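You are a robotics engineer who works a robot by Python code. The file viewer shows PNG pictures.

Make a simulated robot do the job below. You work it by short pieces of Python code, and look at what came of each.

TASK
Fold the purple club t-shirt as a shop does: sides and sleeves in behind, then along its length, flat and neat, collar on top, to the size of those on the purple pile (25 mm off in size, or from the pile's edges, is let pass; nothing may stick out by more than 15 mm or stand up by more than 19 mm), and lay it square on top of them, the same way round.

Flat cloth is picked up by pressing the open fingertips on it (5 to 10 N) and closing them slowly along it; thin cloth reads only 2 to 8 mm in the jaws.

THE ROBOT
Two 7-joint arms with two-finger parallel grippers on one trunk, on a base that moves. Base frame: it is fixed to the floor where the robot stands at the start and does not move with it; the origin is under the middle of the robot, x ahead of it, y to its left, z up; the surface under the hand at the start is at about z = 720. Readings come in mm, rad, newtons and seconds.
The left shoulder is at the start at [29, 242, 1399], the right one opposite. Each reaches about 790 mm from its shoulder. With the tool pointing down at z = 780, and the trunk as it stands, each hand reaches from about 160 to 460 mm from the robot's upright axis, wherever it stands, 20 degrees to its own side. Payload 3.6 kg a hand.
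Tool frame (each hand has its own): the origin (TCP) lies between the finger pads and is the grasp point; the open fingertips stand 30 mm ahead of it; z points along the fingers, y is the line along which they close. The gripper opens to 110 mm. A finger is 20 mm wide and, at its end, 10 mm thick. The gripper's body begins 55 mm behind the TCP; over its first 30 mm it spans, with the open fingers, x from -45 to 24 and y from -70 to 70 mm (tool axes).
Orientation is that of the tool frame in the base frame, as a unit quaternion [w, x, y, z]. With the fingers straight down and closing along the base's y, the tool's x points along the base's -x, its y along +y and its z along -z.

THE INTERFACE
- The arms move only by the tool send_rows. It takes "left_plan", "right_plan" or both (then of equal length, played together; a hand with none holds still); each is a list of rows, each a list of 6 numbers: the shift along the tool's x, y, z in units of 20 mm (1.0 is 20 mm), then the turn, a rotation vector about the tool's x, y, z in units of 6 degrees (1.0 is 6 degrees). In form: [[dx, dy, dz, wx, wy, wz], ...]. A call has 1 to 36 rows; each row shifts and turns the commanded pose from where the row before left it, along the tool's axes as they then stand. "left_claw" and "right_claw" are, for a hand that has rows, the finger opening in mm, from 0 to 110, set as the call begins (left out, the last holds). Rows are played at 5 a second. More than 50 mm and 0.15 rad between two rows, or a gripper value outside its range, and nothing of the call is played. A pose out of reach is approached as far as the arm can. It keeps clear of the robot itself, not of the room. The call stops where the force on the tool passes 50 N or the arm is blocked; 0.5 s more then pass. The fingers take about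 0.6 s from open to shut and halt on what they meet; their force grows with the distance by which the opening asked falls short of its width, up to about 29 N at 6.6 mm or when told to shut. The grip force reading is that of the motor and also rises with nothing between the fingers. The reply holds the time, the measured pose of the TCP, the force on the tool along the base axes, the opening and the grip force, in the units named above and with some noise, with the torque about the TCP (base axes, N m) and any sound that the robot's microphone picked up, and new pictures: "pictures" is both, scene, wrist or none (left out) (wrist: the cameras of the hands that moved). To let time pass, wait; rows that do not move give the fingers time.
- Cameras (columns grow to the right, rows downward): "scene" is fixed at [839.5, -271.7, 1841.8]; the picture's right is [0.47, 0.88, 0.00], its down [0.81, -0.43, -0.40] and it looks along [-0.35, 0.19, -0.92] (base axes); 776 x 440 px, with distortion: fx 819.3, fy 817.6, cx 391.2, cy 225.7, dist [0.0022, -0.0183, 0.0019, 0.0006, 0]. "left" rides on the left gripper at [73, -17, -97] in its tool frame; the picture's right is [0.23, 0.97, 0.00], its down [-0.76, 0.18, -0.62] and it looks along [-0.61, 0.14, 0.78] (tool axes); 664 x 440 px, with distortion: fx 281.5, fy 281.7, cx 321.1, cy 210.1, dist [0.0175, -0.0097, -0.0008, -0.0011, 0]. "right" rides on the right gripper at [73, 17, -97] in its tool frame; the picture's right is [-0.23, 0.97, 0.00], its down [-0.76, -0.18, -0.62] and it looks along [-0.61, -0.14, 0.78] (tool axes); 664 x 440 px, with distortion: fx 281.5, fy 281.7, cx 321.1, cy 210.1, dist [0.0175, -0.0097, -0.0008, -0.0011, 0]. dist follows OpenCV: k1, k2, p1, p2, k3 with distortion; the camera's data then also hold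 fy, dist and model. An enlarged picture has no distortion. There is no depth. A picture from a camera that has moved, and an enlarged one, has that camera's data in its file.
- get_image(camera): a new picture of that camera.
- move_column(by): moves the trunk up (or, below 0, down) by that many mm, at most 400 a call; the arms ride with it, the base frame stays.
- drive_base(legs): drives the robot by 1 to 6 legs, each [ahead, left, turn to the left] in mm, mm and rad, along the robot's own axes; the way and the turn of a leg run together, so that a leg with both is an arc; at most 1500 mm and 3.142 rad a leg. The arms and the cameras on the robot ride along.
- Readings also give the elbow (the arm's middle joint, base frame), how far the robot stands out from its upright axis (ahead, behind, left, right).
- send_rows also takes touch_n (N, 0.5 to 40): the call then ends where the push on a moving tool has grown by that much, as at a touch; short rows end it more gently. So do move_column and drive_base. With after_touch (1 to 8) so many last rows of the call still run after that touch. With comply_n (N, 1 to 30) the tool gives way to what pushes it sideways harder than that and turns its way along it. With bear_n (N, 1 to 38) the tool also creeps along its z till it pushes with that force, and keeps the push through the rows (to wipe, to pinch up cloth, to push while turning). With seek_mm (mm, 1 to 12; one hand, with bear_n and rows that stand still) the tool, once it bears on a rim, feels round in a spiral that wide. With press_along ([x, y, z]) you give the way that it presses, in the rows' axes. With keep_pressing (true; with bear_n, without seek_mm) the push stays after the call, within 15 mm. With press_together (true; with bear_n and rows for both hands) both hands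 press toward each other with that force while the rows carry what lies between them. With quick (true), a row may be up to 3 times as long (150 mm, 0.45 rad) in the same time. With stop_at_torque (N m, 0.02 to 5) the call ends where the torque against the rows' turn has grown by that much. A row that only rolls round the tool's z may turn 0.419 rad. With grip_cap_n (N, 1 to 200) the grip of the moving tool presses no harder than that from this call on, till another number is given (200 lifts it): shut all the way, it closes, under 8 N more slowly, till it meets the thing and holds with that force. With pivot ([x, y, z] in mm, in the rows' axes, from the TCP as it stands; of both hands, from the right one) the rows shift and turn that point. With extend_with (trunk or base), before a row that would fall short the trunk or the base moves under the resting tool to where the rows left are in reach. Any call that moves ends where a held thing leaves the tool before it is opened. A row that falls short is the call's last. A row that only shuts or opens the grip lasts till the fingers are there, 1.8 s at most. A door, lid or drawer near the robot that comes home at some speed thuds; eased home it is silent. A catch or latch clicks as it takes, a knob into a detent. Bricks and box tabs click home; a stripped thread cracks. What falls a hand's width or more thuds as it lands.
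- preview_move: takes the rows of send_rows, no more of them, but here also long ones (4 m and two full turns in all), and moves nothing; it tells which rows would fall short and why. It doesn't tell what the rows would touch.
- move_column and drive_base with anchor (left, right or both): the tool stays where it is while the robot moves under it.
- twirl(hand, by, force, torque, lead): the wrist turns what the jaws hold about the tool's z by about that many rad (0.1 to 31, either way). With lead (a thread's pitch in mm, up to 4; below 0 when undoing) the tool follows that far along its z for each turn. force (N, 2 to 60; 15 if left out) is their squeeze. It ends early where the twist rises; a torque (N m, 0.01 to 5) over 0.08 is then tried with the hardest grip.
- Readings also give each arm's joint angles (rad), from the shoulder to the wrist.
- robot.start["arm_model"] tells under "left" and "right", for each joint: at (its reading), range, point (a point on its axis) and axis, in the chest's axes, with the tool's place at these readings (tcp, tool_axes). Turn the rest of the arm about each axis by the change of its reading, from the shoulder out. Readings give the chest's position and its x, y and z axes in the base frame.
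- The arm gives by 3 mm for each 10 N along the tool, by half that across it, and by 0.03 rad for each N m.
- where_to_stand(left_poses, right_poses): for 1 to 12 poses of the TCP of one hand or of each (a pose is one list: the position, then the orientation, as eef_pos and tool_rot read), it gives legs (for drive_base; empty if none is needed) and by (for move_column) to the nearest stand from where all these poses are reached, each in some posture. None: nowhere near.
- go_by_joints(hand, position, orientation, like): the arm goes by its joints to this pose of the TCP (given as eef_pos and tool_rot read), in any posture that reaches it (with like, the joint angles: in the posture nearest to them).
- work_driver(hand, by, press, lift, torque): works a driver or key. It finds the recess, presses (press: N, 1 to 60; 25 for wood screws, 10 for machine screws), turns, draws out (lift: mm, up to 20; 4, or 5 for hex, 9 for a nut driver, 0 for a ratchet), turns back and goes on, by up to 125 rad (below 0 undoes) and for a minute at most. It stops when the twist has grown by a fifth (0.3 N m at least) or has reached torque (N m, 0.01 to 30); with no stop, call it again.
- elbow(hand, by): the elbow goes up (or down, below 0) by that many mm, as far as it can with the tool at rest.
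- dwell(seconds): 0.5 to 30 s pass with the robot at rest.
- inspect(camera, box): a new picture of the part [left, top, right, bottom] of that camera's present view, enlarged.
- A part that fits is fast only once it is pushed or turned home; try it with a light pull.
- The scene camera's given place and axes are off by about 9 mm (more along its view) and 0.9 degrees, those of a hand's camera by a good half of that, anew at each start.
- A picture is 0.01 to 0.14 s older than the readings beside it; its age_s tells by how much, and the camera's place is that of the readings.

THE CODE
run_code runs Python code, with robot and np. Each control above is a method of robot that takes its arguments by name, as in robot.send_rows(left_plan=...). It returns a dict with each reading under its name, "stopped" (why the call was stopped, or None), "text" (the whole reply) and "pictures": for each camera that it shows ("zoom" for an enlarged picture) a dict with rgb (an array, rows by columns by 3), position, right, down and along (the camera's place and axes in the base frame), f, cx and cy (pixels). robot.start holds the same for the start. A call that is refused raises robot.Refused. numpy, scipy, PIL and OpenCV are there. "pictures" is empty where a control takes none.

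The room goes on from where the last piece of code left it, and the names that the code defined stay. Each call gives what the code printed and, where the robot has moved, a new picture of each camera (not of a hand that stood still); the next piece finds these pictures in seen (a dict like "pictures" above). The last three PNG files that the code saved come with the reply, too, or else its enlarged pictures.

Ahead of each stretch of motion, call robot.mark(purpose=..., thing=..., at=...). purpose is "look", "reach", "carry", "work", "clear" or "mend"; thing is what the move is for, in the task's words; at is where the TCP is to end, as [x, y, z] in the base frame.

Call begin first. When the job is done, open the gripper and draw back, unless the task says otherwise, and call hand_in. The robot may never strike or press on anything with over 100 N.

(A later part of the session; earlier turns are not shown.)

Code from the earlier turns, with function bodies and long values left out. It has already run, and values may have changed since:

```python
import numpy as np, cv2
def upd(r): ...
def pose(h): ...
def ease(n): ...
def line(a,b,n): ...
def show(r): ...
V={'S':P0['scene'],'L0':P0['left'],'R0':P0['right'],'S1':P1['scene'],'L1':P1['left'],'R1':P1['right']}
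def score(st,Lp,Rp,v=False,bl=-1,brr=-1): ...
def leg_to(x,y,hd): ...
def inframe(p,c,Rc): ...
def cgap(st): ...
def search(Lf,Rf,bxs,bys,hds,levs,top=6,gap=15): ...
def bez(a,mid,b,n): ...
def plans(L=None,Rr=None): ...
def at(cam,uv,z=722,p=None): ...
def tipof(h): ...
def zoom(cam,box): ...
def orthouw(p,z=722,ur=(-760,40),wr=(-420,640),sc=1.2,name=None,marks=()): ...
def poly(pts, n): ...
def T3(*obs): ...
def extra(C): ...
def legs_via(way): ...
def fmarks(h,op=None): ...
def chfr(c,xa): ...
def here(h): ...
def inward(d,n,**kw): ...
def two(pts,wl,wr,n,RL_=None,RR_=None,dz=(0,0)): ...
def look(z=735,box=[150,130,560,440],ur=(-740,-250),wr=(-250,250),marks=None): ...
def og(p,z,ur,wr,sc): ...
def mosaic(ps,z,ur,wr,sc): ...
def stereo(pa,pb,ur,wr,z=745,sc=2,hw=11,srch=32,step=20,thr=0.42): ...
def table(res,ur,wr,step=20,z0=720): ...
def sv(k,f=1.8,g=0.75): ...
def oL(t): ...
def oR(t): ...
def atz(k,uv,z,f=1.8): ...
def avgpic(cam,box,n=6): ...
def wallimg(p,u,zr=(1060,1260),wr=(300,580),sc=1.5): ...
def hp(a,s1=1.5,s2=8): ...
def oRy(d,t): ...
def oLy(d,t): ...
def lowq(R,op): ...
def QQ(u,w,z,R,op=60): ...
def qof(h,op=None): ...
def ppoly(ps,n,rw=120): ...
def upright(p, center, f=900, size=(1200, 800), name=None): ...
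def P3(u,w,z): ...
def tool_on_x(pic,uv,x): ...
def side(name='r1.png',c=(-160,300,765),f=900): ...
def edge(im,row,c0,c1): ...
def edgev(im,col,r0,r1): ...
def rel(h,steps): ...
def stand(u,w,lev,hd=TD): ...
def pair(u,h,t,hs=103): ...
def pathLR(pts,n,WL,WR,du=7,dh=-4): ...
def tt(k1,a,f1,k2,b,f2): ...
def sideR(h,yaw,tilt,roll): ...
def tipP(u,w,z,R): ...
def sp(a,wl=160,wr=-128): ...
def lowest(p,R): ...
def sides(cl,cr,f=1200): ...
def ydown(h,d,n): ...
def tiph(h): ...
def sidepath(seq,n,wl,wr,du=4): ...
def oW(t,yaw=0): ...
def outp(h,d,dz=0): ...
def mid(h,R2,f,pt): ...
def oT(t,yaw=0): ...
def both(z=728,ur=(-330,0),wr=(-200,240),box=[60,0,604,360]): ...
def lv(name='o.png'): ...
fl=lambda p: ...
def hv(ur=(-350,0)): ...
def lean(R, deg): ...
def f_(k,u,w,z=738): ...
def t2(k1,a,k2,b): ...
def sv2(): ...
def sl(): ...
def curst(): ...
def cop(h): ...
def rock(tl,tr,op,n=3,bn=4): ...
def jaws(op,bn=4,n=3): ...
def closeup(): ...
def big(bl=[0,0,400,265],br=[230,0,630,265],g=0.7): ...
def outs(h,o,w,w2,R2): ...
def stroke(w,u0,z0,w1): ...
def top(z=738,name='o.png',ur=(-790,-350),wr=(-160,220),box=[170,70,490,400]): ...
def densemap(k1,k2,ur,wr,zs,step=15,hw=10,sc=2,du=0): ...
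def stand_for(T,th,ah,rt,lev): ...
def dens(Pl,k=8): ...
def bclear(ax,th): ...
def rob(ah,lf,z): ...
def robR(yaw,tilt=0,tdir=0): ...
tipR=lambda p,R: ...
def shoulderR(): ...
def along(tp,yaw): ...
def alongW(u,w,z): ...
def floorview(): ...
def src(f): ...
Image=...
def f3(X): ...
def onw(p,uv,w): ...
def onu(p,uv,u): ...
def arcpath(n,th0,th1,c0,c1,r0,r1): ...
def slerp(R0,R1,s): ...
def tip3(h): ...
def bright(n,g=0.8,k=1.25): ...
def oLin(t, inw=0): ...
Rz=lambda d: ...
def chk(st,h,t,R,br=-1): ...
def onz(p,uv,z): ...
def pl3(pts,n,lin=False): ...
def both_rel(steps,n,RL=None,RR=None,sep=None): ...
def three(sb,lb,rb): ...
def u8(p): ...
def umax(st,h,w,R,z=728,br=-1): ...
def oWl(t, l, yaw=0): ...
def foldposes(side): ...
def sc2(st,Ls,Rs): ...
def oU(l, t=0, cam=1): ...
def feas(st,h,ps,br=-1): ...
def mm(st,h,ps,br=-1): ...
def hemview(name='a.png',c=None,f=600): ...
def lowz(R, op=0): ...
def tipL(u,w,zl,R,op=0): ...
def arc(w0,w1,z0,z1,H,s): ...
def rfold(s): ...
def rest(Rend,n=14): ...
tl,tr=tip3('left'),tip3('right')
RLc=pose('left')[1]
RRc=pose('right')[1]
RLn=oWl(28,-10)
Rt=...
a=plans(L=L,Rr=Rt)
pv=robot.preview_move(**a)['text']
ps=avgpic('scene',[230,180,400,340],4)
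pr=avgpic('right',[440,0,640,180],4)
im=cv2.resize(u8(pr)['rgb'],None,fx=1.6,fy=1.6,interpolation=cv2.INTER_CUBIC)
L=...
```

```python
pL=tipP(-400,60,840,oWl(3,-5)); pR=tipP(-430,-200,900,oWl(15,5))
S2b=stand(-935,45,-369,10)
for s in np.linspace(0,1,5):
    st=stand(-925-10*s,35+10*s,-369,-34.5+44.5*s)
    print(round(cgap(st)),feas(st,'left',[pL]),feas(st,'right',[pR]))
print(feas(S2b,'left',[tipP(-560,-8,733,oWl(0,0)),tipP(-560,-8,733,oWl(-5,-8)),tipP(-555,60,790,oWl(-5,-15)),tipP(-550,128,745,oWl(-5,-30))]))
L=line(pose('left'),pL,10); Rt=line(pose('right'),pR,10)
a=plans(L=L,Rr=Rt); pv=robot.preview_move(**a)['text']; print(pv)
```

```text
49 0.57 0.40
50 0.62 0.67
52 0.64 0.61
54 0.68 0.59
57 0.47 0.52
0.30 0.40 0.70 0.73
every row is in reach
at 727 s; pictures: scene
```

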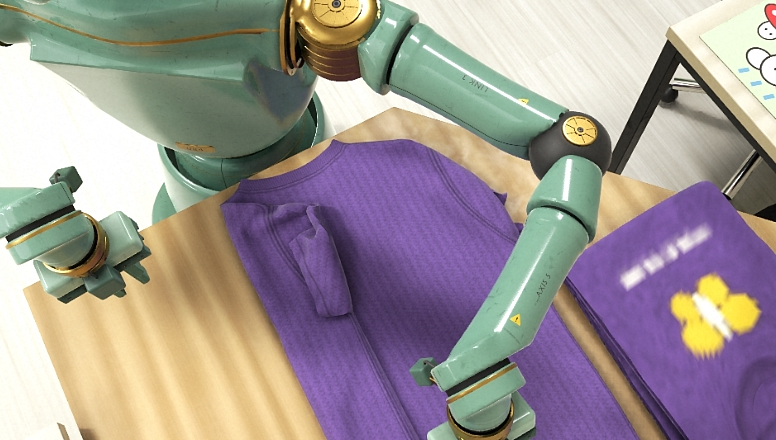

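```python
robot.mark(purpose="reach",thing="right sleeve of the purple t-shirt",at=[float(x) for x in tipP(-556,-8,733,oWl(-5,0))[0]])
r=robot.send_rows(**a,left_claw=40,right_claw=42); upd(r)
lg=legs_via([(S2b[0],S2b[1],8)]); print(lg)
r=robot.drive_base(legs=lg,anchor='both'); upd(r); show(r)
Ra=oWl(-4,0)
p1=tipP(-556,-9,768,Ra)
L=line(pose('left'),p1,9)
L2=L+line(p1,tipP(-556,-9,733,Ra),3)
for e in ease(12):
    w_,z_=arc(-8,128,733,745,55,e); L2.append(tipP(-556+8*e,w_,z_,slerp(Ra,oWl(-4,-30),e)))
pv=robot.preview_move(**plans(L=L2))['text']; print(pv)
if pv.startswith('every') and r['stopped'] is None:
    r=robot.send_rows(**plans(L=L)); upd(r); show(r)
    pl=avgpic('left',[100,0,560,280],3); V['l3']=pl
    orthouw(u8(pl),z=742,ur=(-640,-440),wr=(-110,90),sc=4,name='a.png'); bright('a.png',0.75,1.25)
```

```text
chest gaps [51, 51, 51, 51, 52, 53, 54, 55, 56, 57]
[[-11.903253961727563, 10.958917393054577, 0.7416263401595463]]
t 736.3 stopped: None
left [ 529.7 -119.1  871.3] z [ 0.05 -0.08 -1.  ] y [-0.06  0.99 -0.09] F [0.1, 0.7, 0.1] open 40.3 grip 0.1 elbow [402.2, 159.1, 1026.0] q [1.888, 0.152, -1.445, 1.553, 2.178, -1.951, 1.943]
right [ 506.9 -386.5  928.7] z [ 0.26  0.09 -0.96] y [-0.05  1.    0.08] F [0.1, -0.1, -0.1] open 42.4 grip 0.1 elbow [322.2, -655.1, 1061.0] q [2.217, 1.281, -1.592, 2.286, 2.215, -1.857, 1.71]
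base [-3.3, -166.8, 0.156] chest [113.7, -148.2, 1030.8] [0.9363, 0.1426, -0.3208] travel [-144.0, 619.0] out [580.0, 300.0, 320.0, 600.0]
every row is in reach
t 738.6 stopped: None
left [ 380.7 -203.8  797.7] z [-0.07 -0.   -1.  ] y [-0.04  1.   -0.  ] F [0.2, 0.8, -0.2] open 40.3 grip 0.1 elbow [408.1, 85.0, 1001.9] q [1.831, -0.084, -1.632, 1.787, 2.14, -1.838, 2.339]
right [ 507.  -386.5  928.6] z [ 0.26  0.09 -0.96] y [-0.05  1.    0.08] F [0.1, 0.0, 0.0] open 42.4 grip 0.1 elbow [321.9, -655.1, 1060.1] q [2.218, 1.281, -1.592, 2.286, 2.217, -1.861, 1.712]
base [-3.3, -166.8, 0.156] chest [114.1, -148.3, 1030.0] [0.9361, 0.1425, -0.3216] travel [-144.0, 619.0] out [500.0, 300.0, 300.0, 600.0]
["left joints allow a turn about the tool's z of: [5.934, -1.396]"]
at 739 s; pictures: scene, right, left, a.png
```

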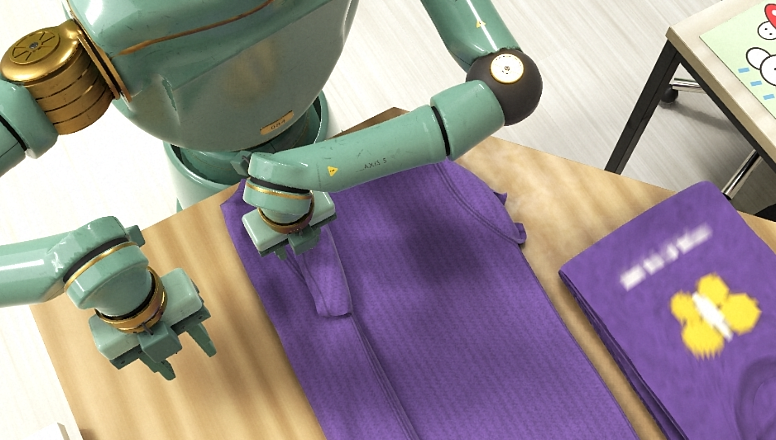

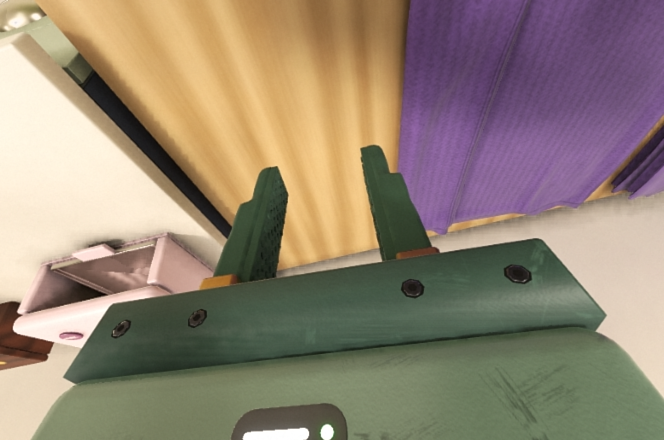

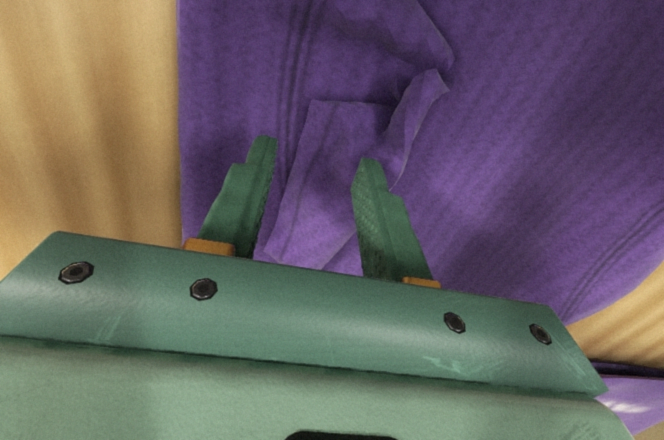

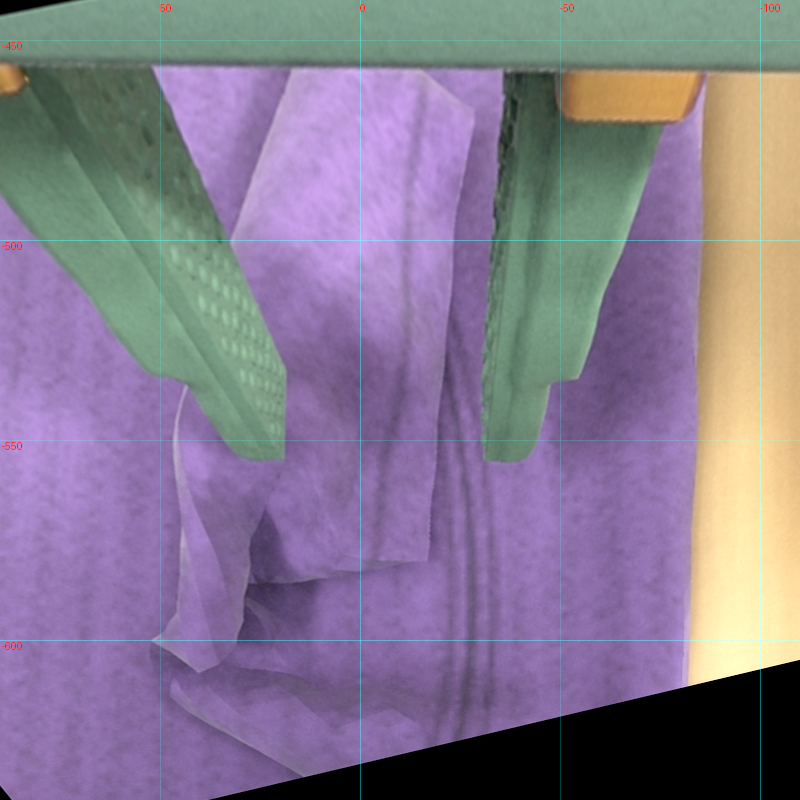

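```python
p2=tipP(-562,-5,731,Ra)
r=robot.send_rows(**plans(L=line(pose('left'),p2,5)+[p2])); upd(r); show(r)
pl=avgpic('left',[180,40,480,260],2); Image.fromarray(u8(pl)['rgb']).save('a.png'); bright('a.png',0.75,1.25)
r=robot.send_rows(left_plan=[[0]*6]*6,left_claw=0,grip_cap_n=25); upd(r); show(r)
pl=avgpic('left',[180,40,480,260],2); Image.fromarray(u8(pl)['rgb']).save('b.png'); bright('b.png',0.75,1.25)
```

```text
t 739.9 stopped: None
left [ 374.8 -199.9  761.6] z [-0.07 -0.   -1.  ] y [-0.05  1.    0.  ] F [0.4, 0.4, 0.6] open 40.3 grip 0.1 elbow [404.9, 88.0, 977.1] q [1.758, -0.073, -1.689, 1.798, 2.035, -1.791, 2.334]
right [ 506.8 -386.6  928.7] z [ 0.26  0.09 -0.96] y [-0.05  1.    0.08] F [0.1, 0.0, 0.1] open 42.4 grip 0.0 elbow [321.9, -655.1, 1060.1] q [2.218, 1.281, -1.592, 2.286, 2.217, -1.859, 1.712]
base [-3.3, -166.8, 0.154] chest [113.9, -148.4, 1030.1] [0.9362, 0.1425, -0.3213] travel [-144.0, 619.0] out [500.0, 300.0, 300.0, 600.0]
["left joints allow a turn about the tool's z of: [5.76, -1.222]"]
t 742.4 stopped: None
left [ 374.4 -199.5  761.6] z [-0.07  0.   -1.  ] y [-0.05  1.    0.  ] F [0.3, 0.8, 0.5] open 3.4 grip 28.4 elbow [406.1, 87.9, 978.0] q [1.759, -0.073, -1.691, 1.798, 2.04, -1.791, 2.334]
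right [ 506.8 -386.6  928.8] z [ 0.26  0.09 -0.96] y [-0.05  1.    0.08] F [0.1, 0.1, 0.0] open 42.4 grip 0.0 elbow [321.9, -655.1, 1060.1] q [2.218, 1.281, -1.592, 2.286, 2.217, -1.859, 1.712]
base [-3.3, -166.8, 0.154] chest [113.9, -148.4, 1030.1] [0.9362, 0.1425, -0.3213] travel [-144.0, 619.0] out [500.0, 300.0, 300.0, 600.0]
["left joints allow a turn about the tool's z of: [5.76, -1.222]"]
at 742 s; pictures: scene, left, a.png, b.png
```

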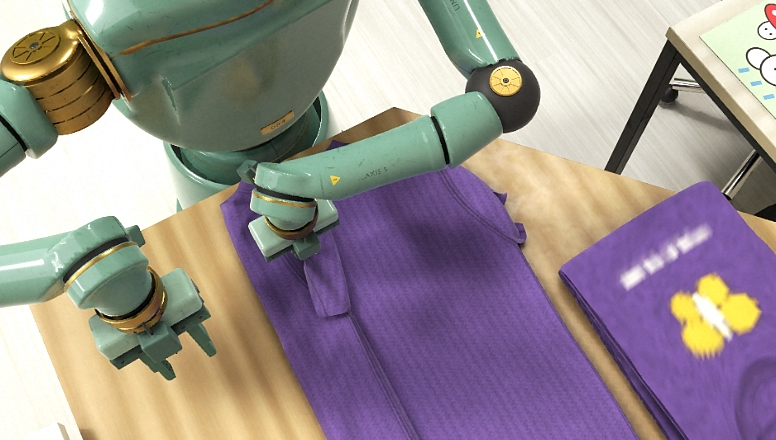

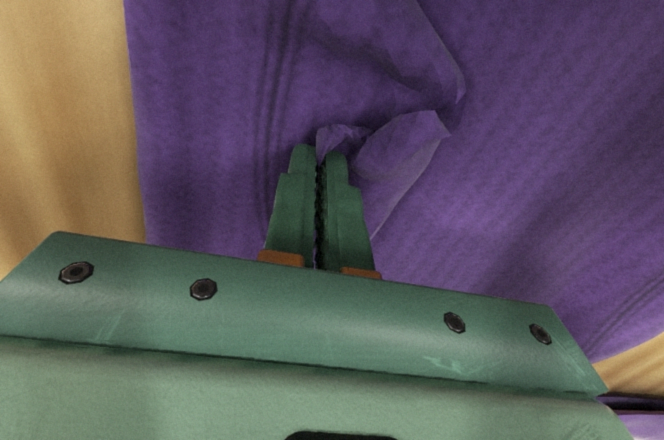

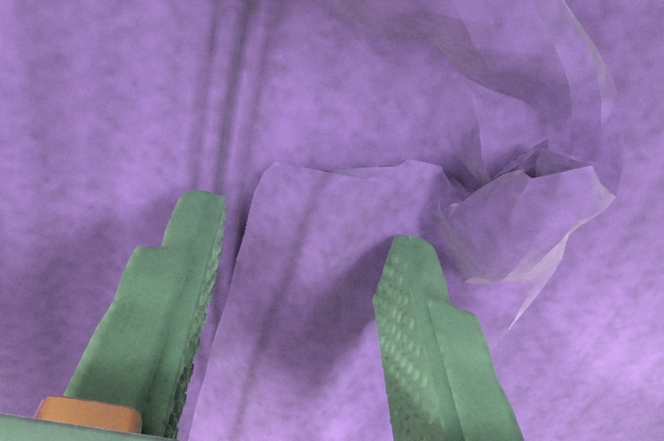

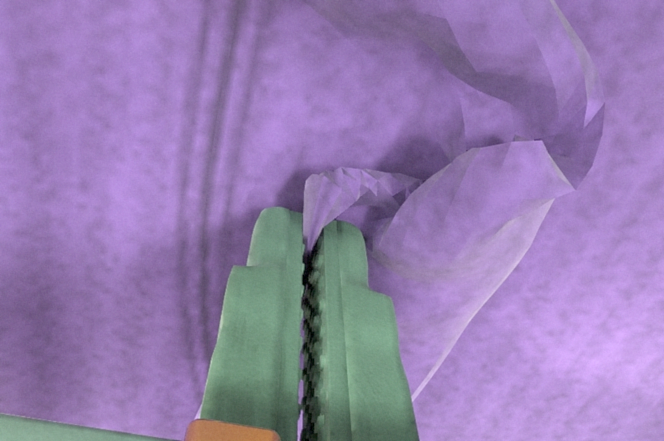

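```python
t0=tip3('left'); L=[]
for e in ease(13):
    w_,z_=arc(t0[1],110,t0[2],745,52,e); L.append(tipP(t0[0]+6*e,w_,z_,slerp(Ra,oWl(-4,-32),e)))
a=plans(L=L); pv=robot.preview_move(**a)['text']; print(pv)
if pv.startswith('every'):
    robot.mark(purpose="work",thing="lay the right sleeve of the purple t-shirt flat",at=[float(x) for x in L[-1][0]])
    r=robot.send_rows(**a); upd(r); show(r)
    pl=avgpic('left',[0,0,480,280],2); V['l3']=pl; Image.fromarray(u8(pl)['rgb']).resize((1200,795)).save('a.png'); bright('a.png',0.75,1.25)
    ps=avgpic('scene',[100,100,700,440],3); V['s2']=ps
    orthouw(u8(ps),z=732,ur=(-760,-250),wr=(-200,340),sc=2,name='b.png'); bright('b.png',0.8,1.2)
```

```text
every row is in reach
t 745.5 stopped: None
left [374.8 -69.  769.8] z [-0.04 -0.53 -0.85] y [-0.04  0.85 -0.53] F [0.2, 0.4, 0.2] open 3.2 grip 29.2 elbow [287.0, 303.0, 892.9] q [1.33, 0.695, -1.316, 2.264, 1.754, -1.433, 1.742]
right [ 506.8 -386.5  928.8] z [ 0.26  0.09 -0.96] y [-0.05  1.    0.08] F [0.1, -0.1, -0.2] open 42.4 grip 0.0 elbow [322.2, -655.0, 1060.9] q [2.215, 1.281, -1.593, 2.286, 2.213, -1.857, 1.71]
base [-3.3, -166.8, 0.154] chest [113.4, -148.4, 1031.1] [0.9366, 0.1425, -0.3201] travel [-144.0, 619.0] out [500.0, 300.0, 490.0, 600.0]
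["left joints allow a turn about the tool's z of: [4.887, -1.222]"]
at 746 s; pictures: scene, left, a.png, b.png
```

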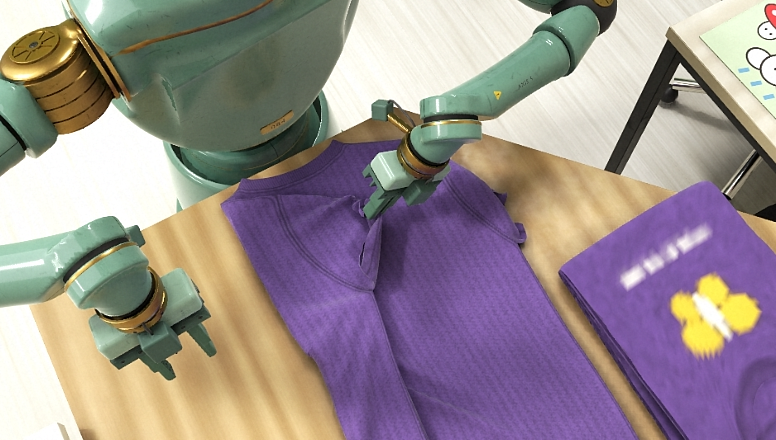

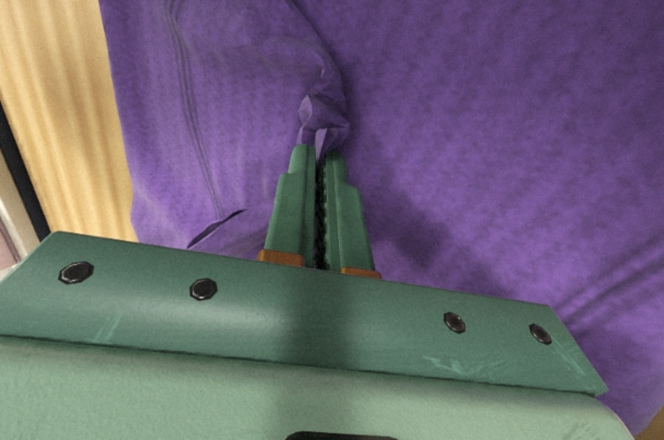

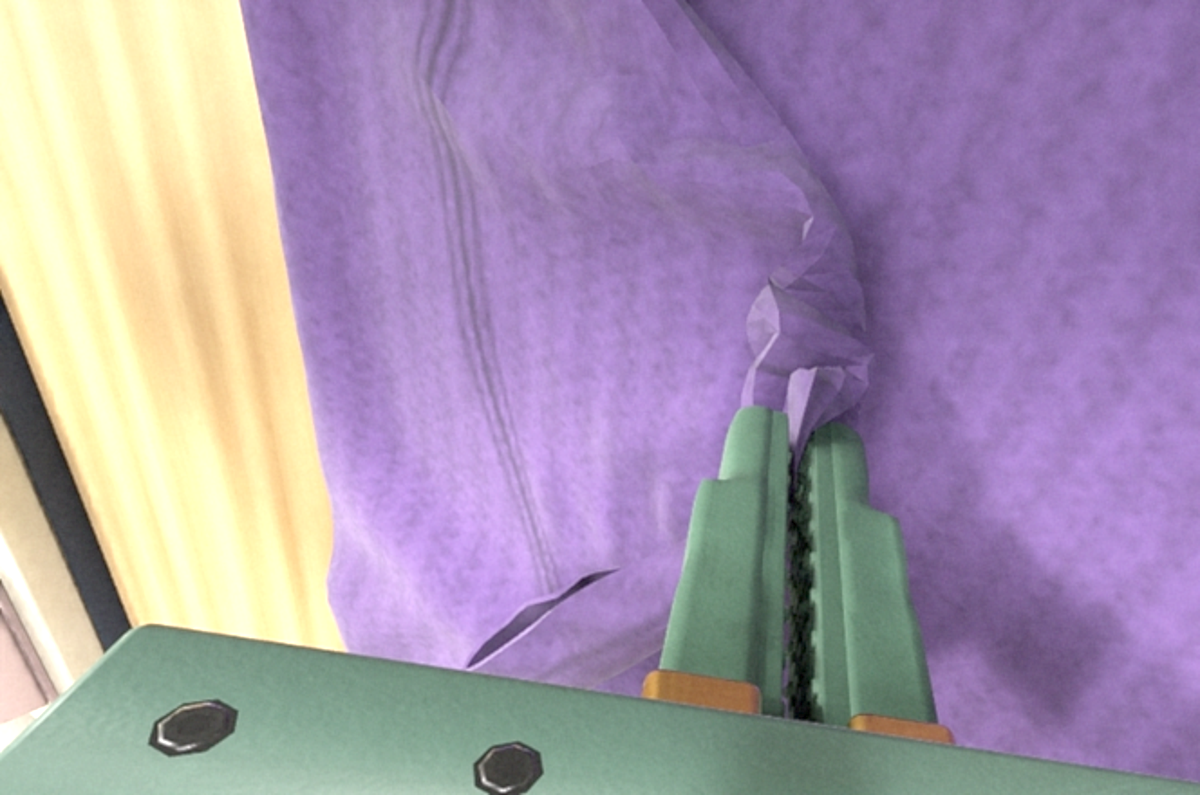

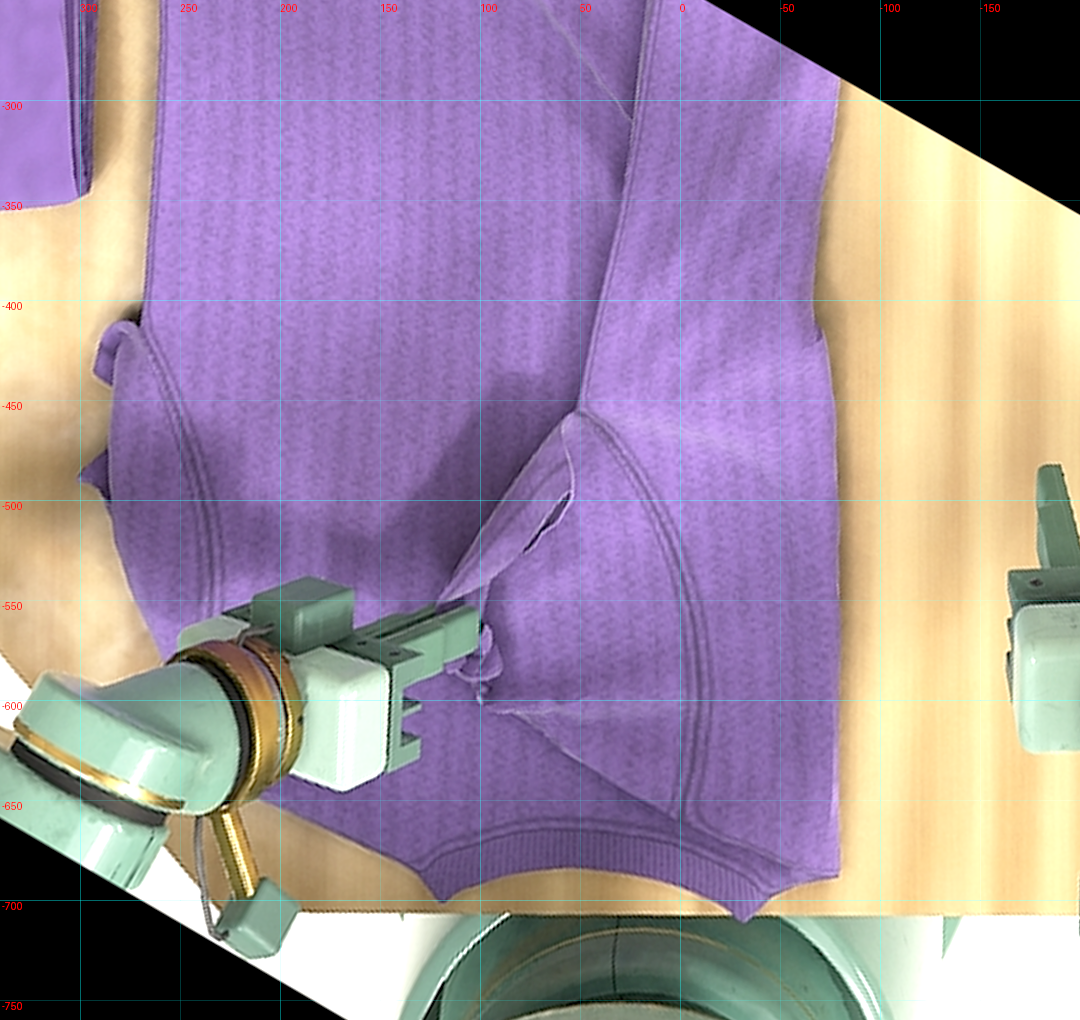

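```python
ps=avgpic('scene',[320,180,420,300],5); V['s']=ps
im=cv2.resize(u8(ps)['rgb'],None,fx=2,fy=2,interpolation=cv2.INTER_CUBIC); Image.fromarray(im).save('b.png'); bright('b.png',0.7,1.3)
pl=avgpic('left',[260,60,400,190],5); V['l3']=pl
im=cv2.resize(u8(pl)['rgb'],None,fx=2,fy=2,interpolation=cv2.INTER_CUBIC); Image.fromarray(im).save('a.png'); bright('a.png',0.7,1.3)
```

```text
at 746 s; pictures: b.png, a.png
```

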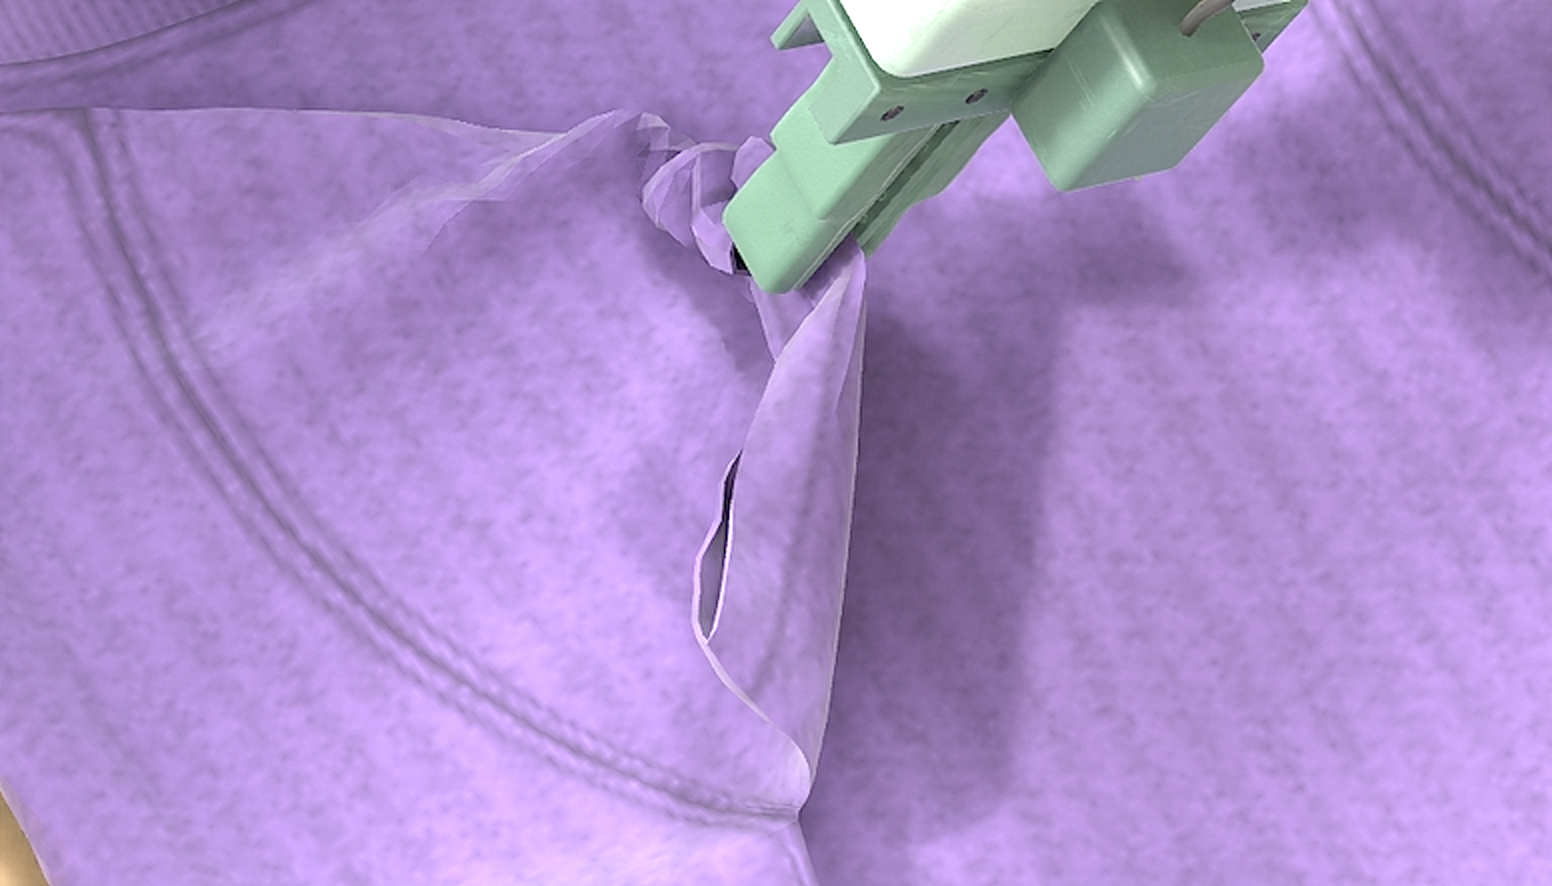

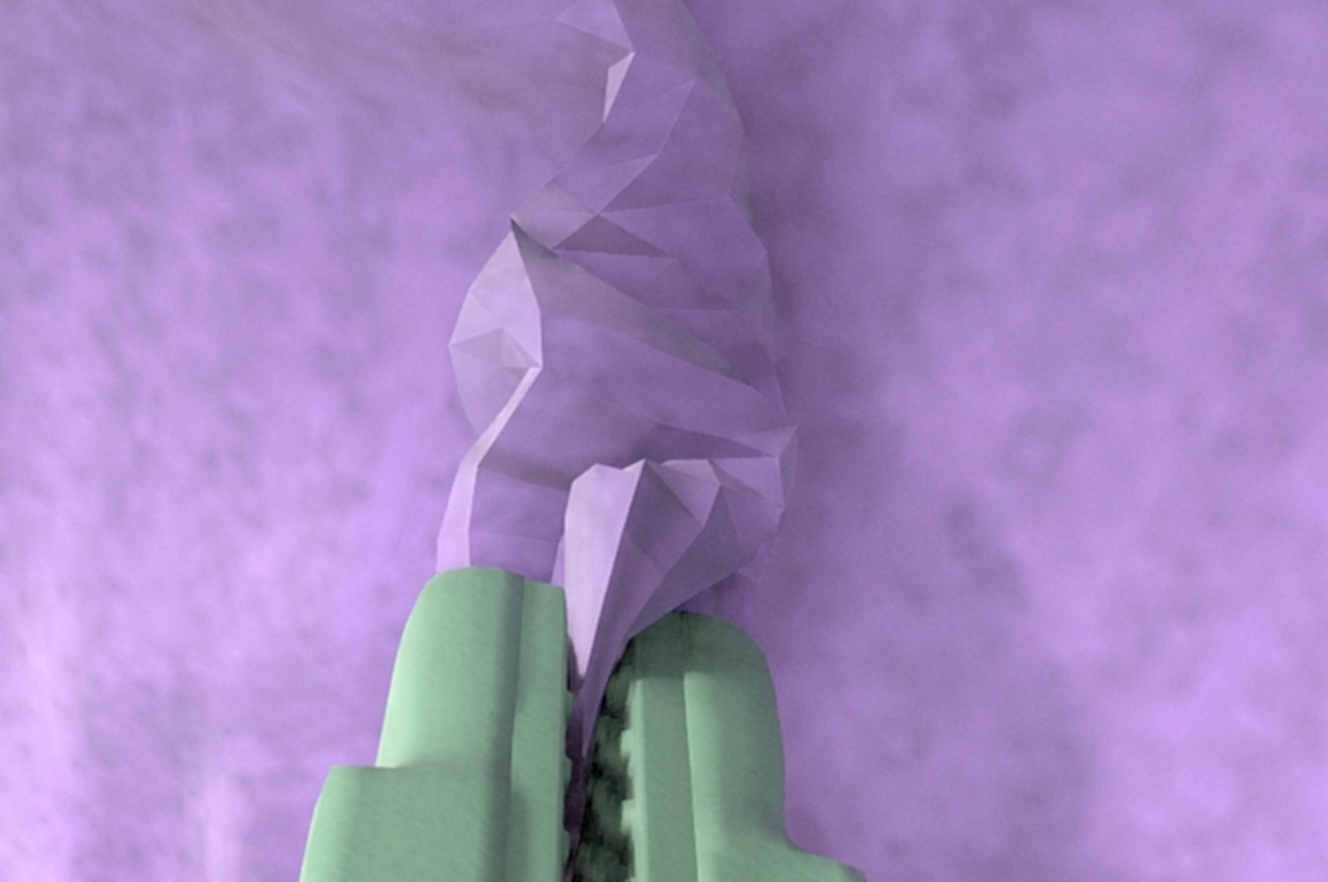

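```python
t0=tip3('left'); Rb=pose('left')[1]
L=line(pose('left'),tipP(-528,124,746,Rb),5)
r=robot.send_rows(**plans(L=L)); upd(r)
ps=avgpic('scene',[320,180,420,300],2); im=cv2.resize(u8(ps)['rgb'],None,fx=1.5,fy=1.5,interpolation=cv2.INTER_CUBIC); Image.fromarray(im).save('a.png'); bright('a.png',0.7,1.3)
show(r)
```

```text
t 746.9 stopped: None
left [401.8 -53.6 771.8] z [-0.04 -0.53 -0.85] y [-0.03  0.85 -0.53] F [-0.3, 0.4, -0.2] open 3.2 grip 29.1 elbow [287.0, 307.0, 900.0] q [1.353, 0.712, -1.288, 2.175, 1.836, -1.436, 1.632]
right [ 506.8 -386.5  928.8] z [ 0.26  0.09 -0.96] y [-0.05  1.    0.08] F [0.0, 0.0, -0.2] open 42.4 grip 0.0 elbow [322.2, -655.0, 1060.9] q [2.215, 1.281, -1.593, 2.286, 2.213, -1.857, 1.71]
base [-3.3, -166.8, 0.154] chest [113.4, -148.3, 1031.1] [0.9366, 0.1425, -0.3202] travel [-144.0, 619.0] out [500.0, 300.0, 490.0, 600.0]
["left joints allow a turn about the tool's z of: [4.712, -1.396]"]
at 747 s; pictures: scene, left, a.png
```

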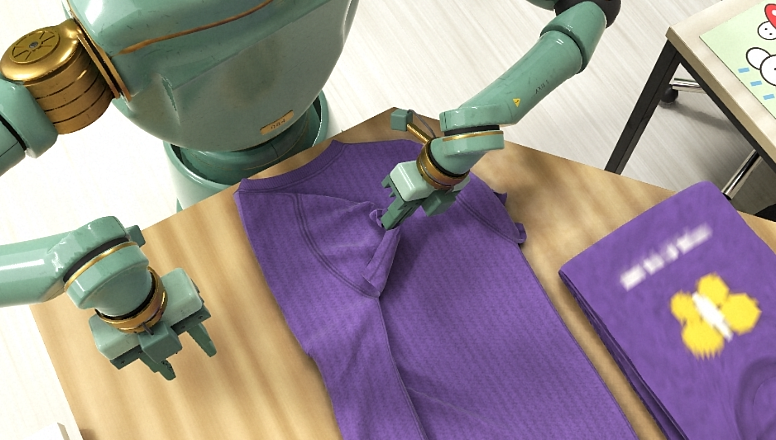

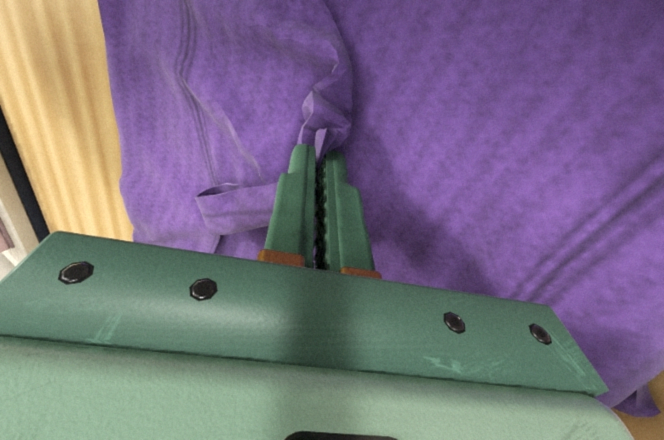

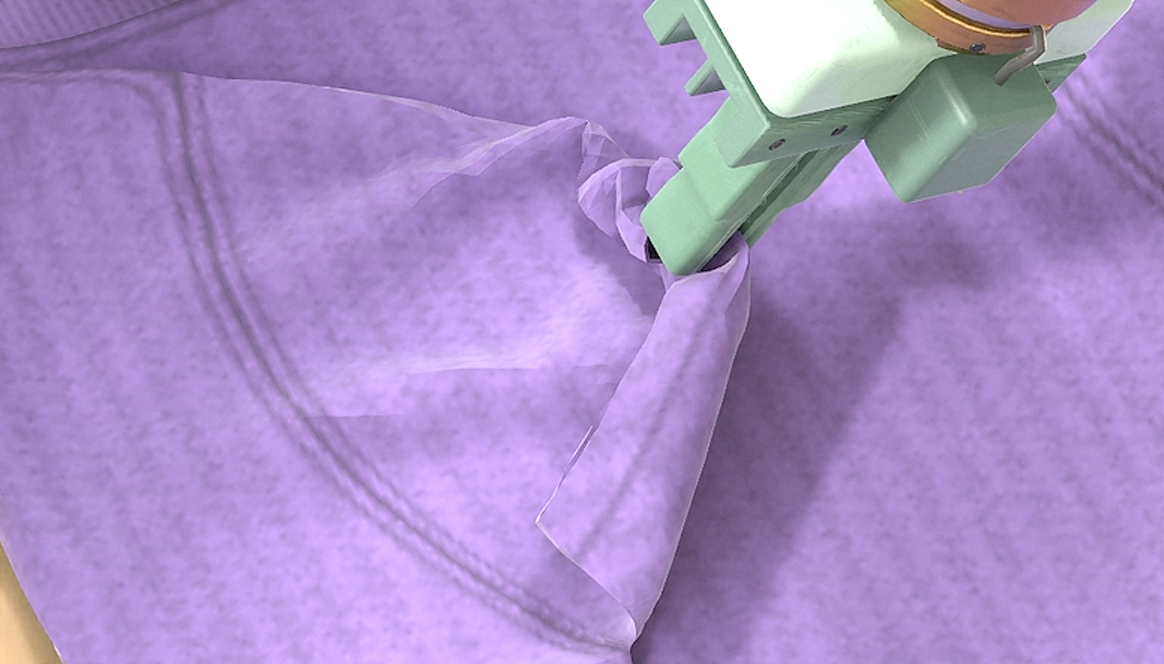

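```python
t0=tip3('left'); Rb=pose('left')[1]
L=[pose('left')]*2+ppoly([pose('left'),tipP(t0[0],t0[1]+14,760,Rb),tipP(t0[0]+5,t0[1]+25,800,oWl(-4,-22))],7)
a=plans(L=L); pv=robot.preview_move(**a)['text']; print(pv)
robot.mark(purpose="clear",thing="right sleeve of the purple t-shirt",at=[float(x) for x in L[-1][0]])
r=robot.send_rows(**a,left_claw=22); upd(r); show(r)
ps=avgpic('scene',[300,170,420,310],4); V['s']=ps; im=cv2.resize(u8(ps)['rgb'],None,fx=2,fy=2,interpolation=cv2.INTER_CUBIC); Image.fromarray(im).save('a.png'); bright('a.png',0.7,1.3)
pl=avgpic('left',[160,0,400,220],4); V['l3']=pl
im=cv2.resize(u8(pl)['rgb'],None,fx=2,fy=2,interpolation=cv2.INTER_CUBIC); Image.fromarray(im).save('c.png'); bright('c.png',0.7,1.3)
ps=avgpic('scene',[100,100,700,440],3); V['s2']=ps
orthouw(u8(ps),z=732,ur=(-760,-200),wr=(-200,340),sc=2,name='b.png'); bright('b.png',0.8,1.2)
```

```text
every row is in reach
t 749.7 stopped: None
left [406.2 -33.  826.8] z [-0.05 -0.38 -0.92] y [-0.04  0.93 -0.38] F [-0.2, 0.5, -0.3] open 22.2 grip 0.0 elbow [315.1, 307.0, 960.9] q [1.618, 0.695, -1.342, 2.194, 2.07, -1.639, 1.834]
right [ 506.9 -386.5  928.7] z [ 0.26  0.09 -0.96] y [-0.05  1.    0.08] F [0.0, -0.1, -0.2] open 42.4 grip 0.0 elbow [322.2, -655.0, 1060.9] q [2.215, 1.281, -1.593, 2.286, 2.213, -1.857, 1.71]
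base [-3.3, -166.8, 0.156] chest [113.4, -148.4, 1031.1] [0.9366, 0.1425, -0.3202] travel [-144.0, 619.0] out [500.0, 300.0, 490.0, 600.0]
["left joints allow a turn about the tool's z of: [5.411, -2.094]"]
at 750 s; pictures: scene, left, a.png, c.png, b.png
```

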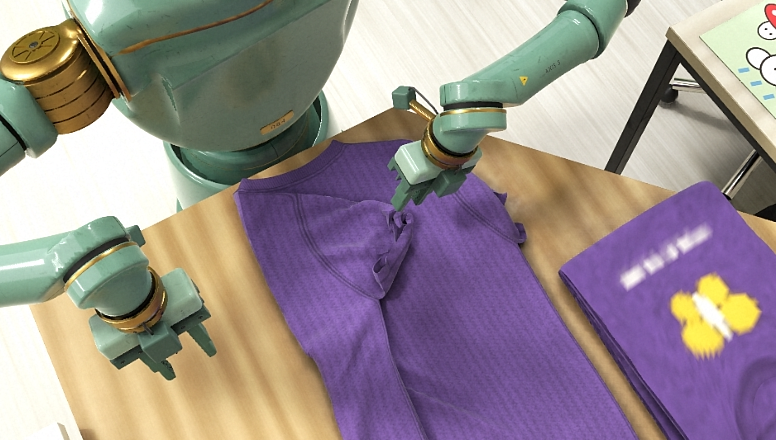

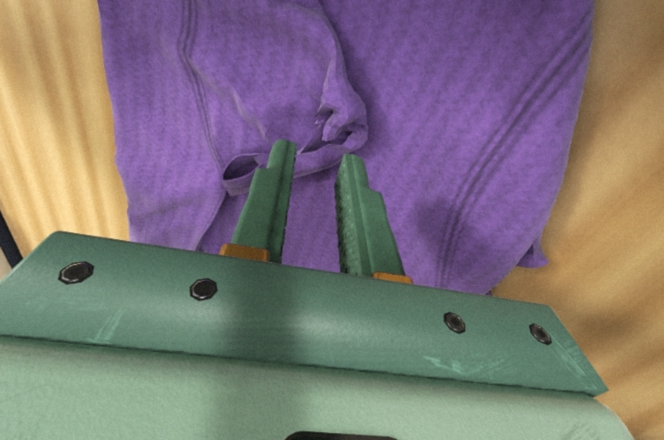

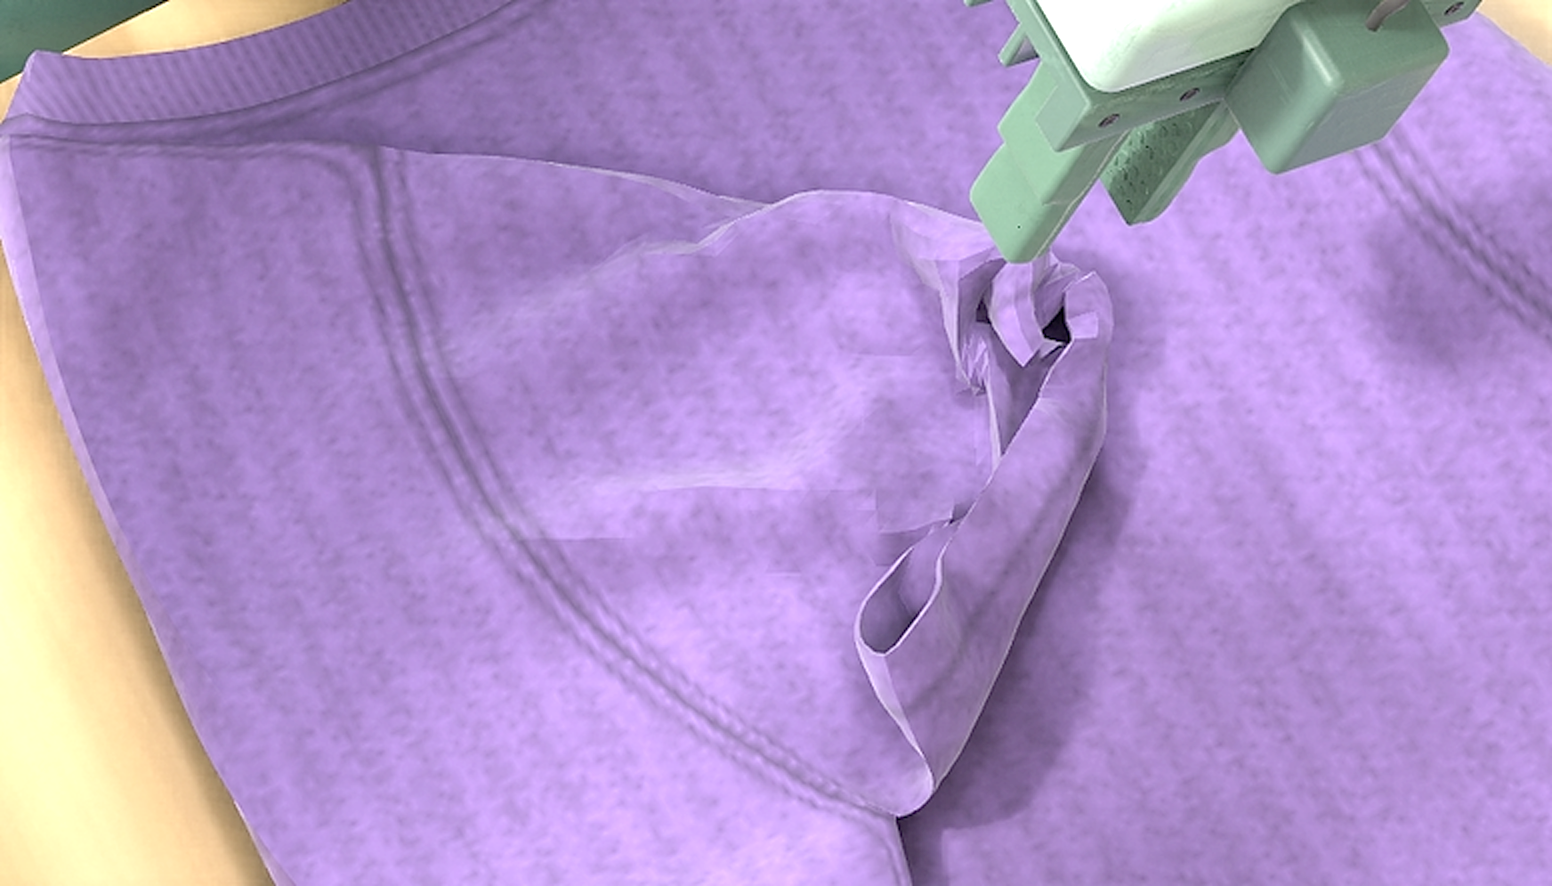

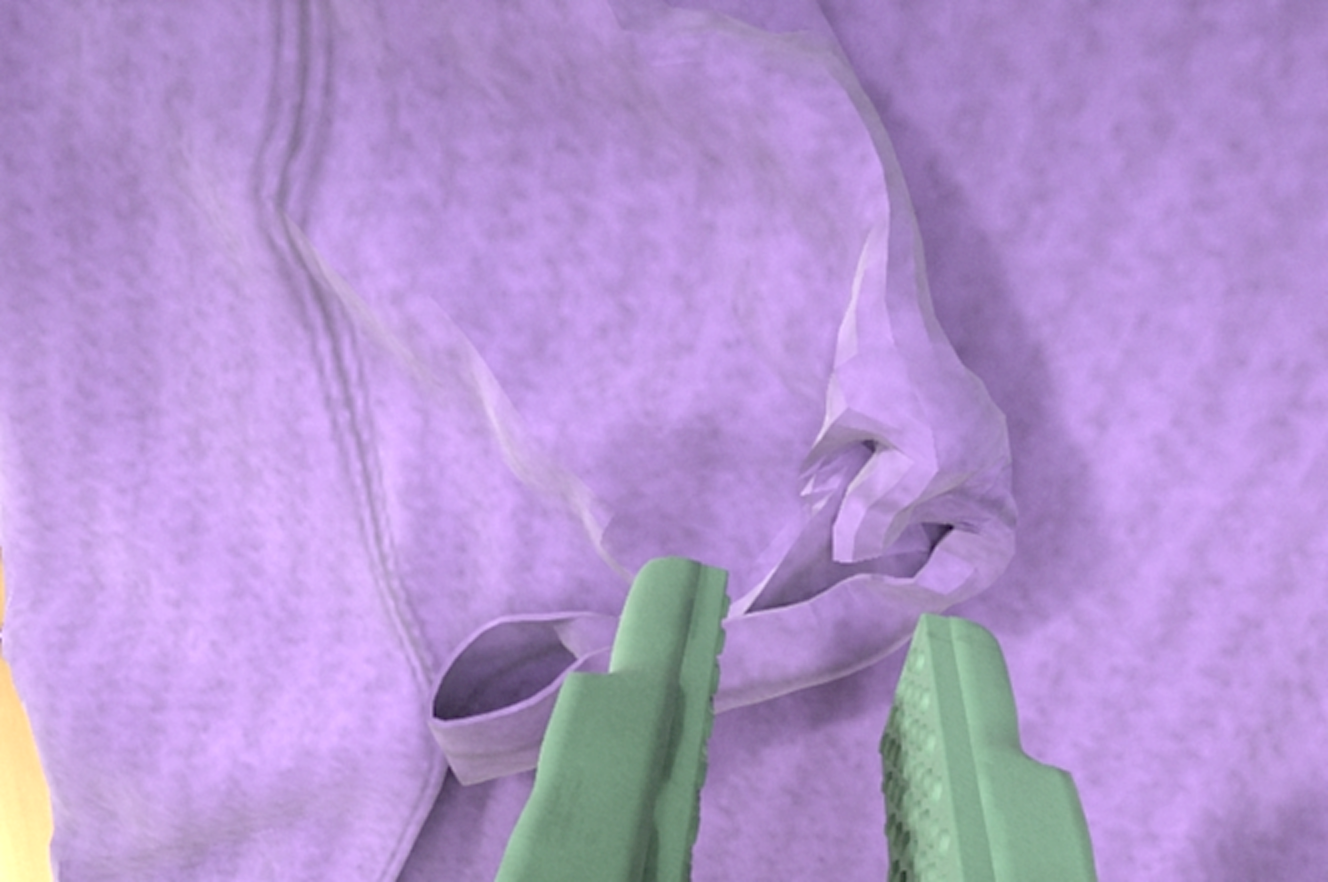

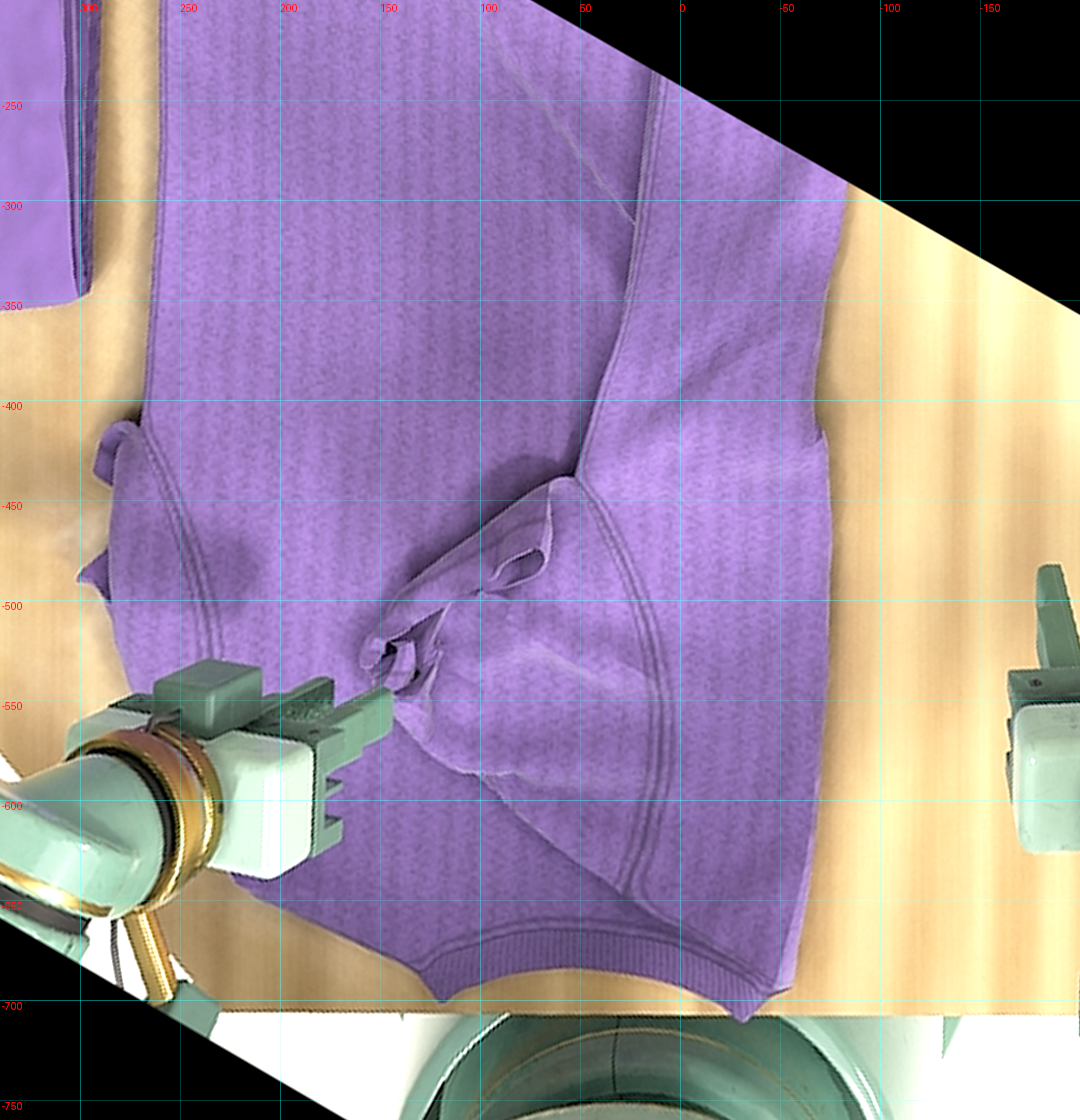

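```python
ps=avgpic('scene',[362,200,424,290],8); V['s']=ps; print(ps['rgb'].shape)
im=u8(ps)['rgb']; h,w=im.shape[:2]; im=cv2.resize(im[:,w//2-200:w//2+200],None,fx=2.6,fy=2.6,interpolation=cv2.INTER_CUBIC)
def enh(im):
    g=im.astype(float).mean(2); lo,hi=np.percentile(g,1),np.percentile(g,99.5)
    return np.clip((im.astype(float)-lo*0.8)/(hi-lo*0.8)*230,0,255).astype(np.uint8)
Image.fromarray(enh(im)).save('a.png')
pl=avgpic('left',[280,80,385,185],8); V['l3']=pl
im=cv2.resize(u8(pl)['rgb'],None,fx=2,fy=2,interpolation=cv2.INTER_CUBIC); Image.fromarray(enh(im)).save('c.png')
```

```text
(443, 776, 3)
at 750 s; pictures: a.png, c.png
```

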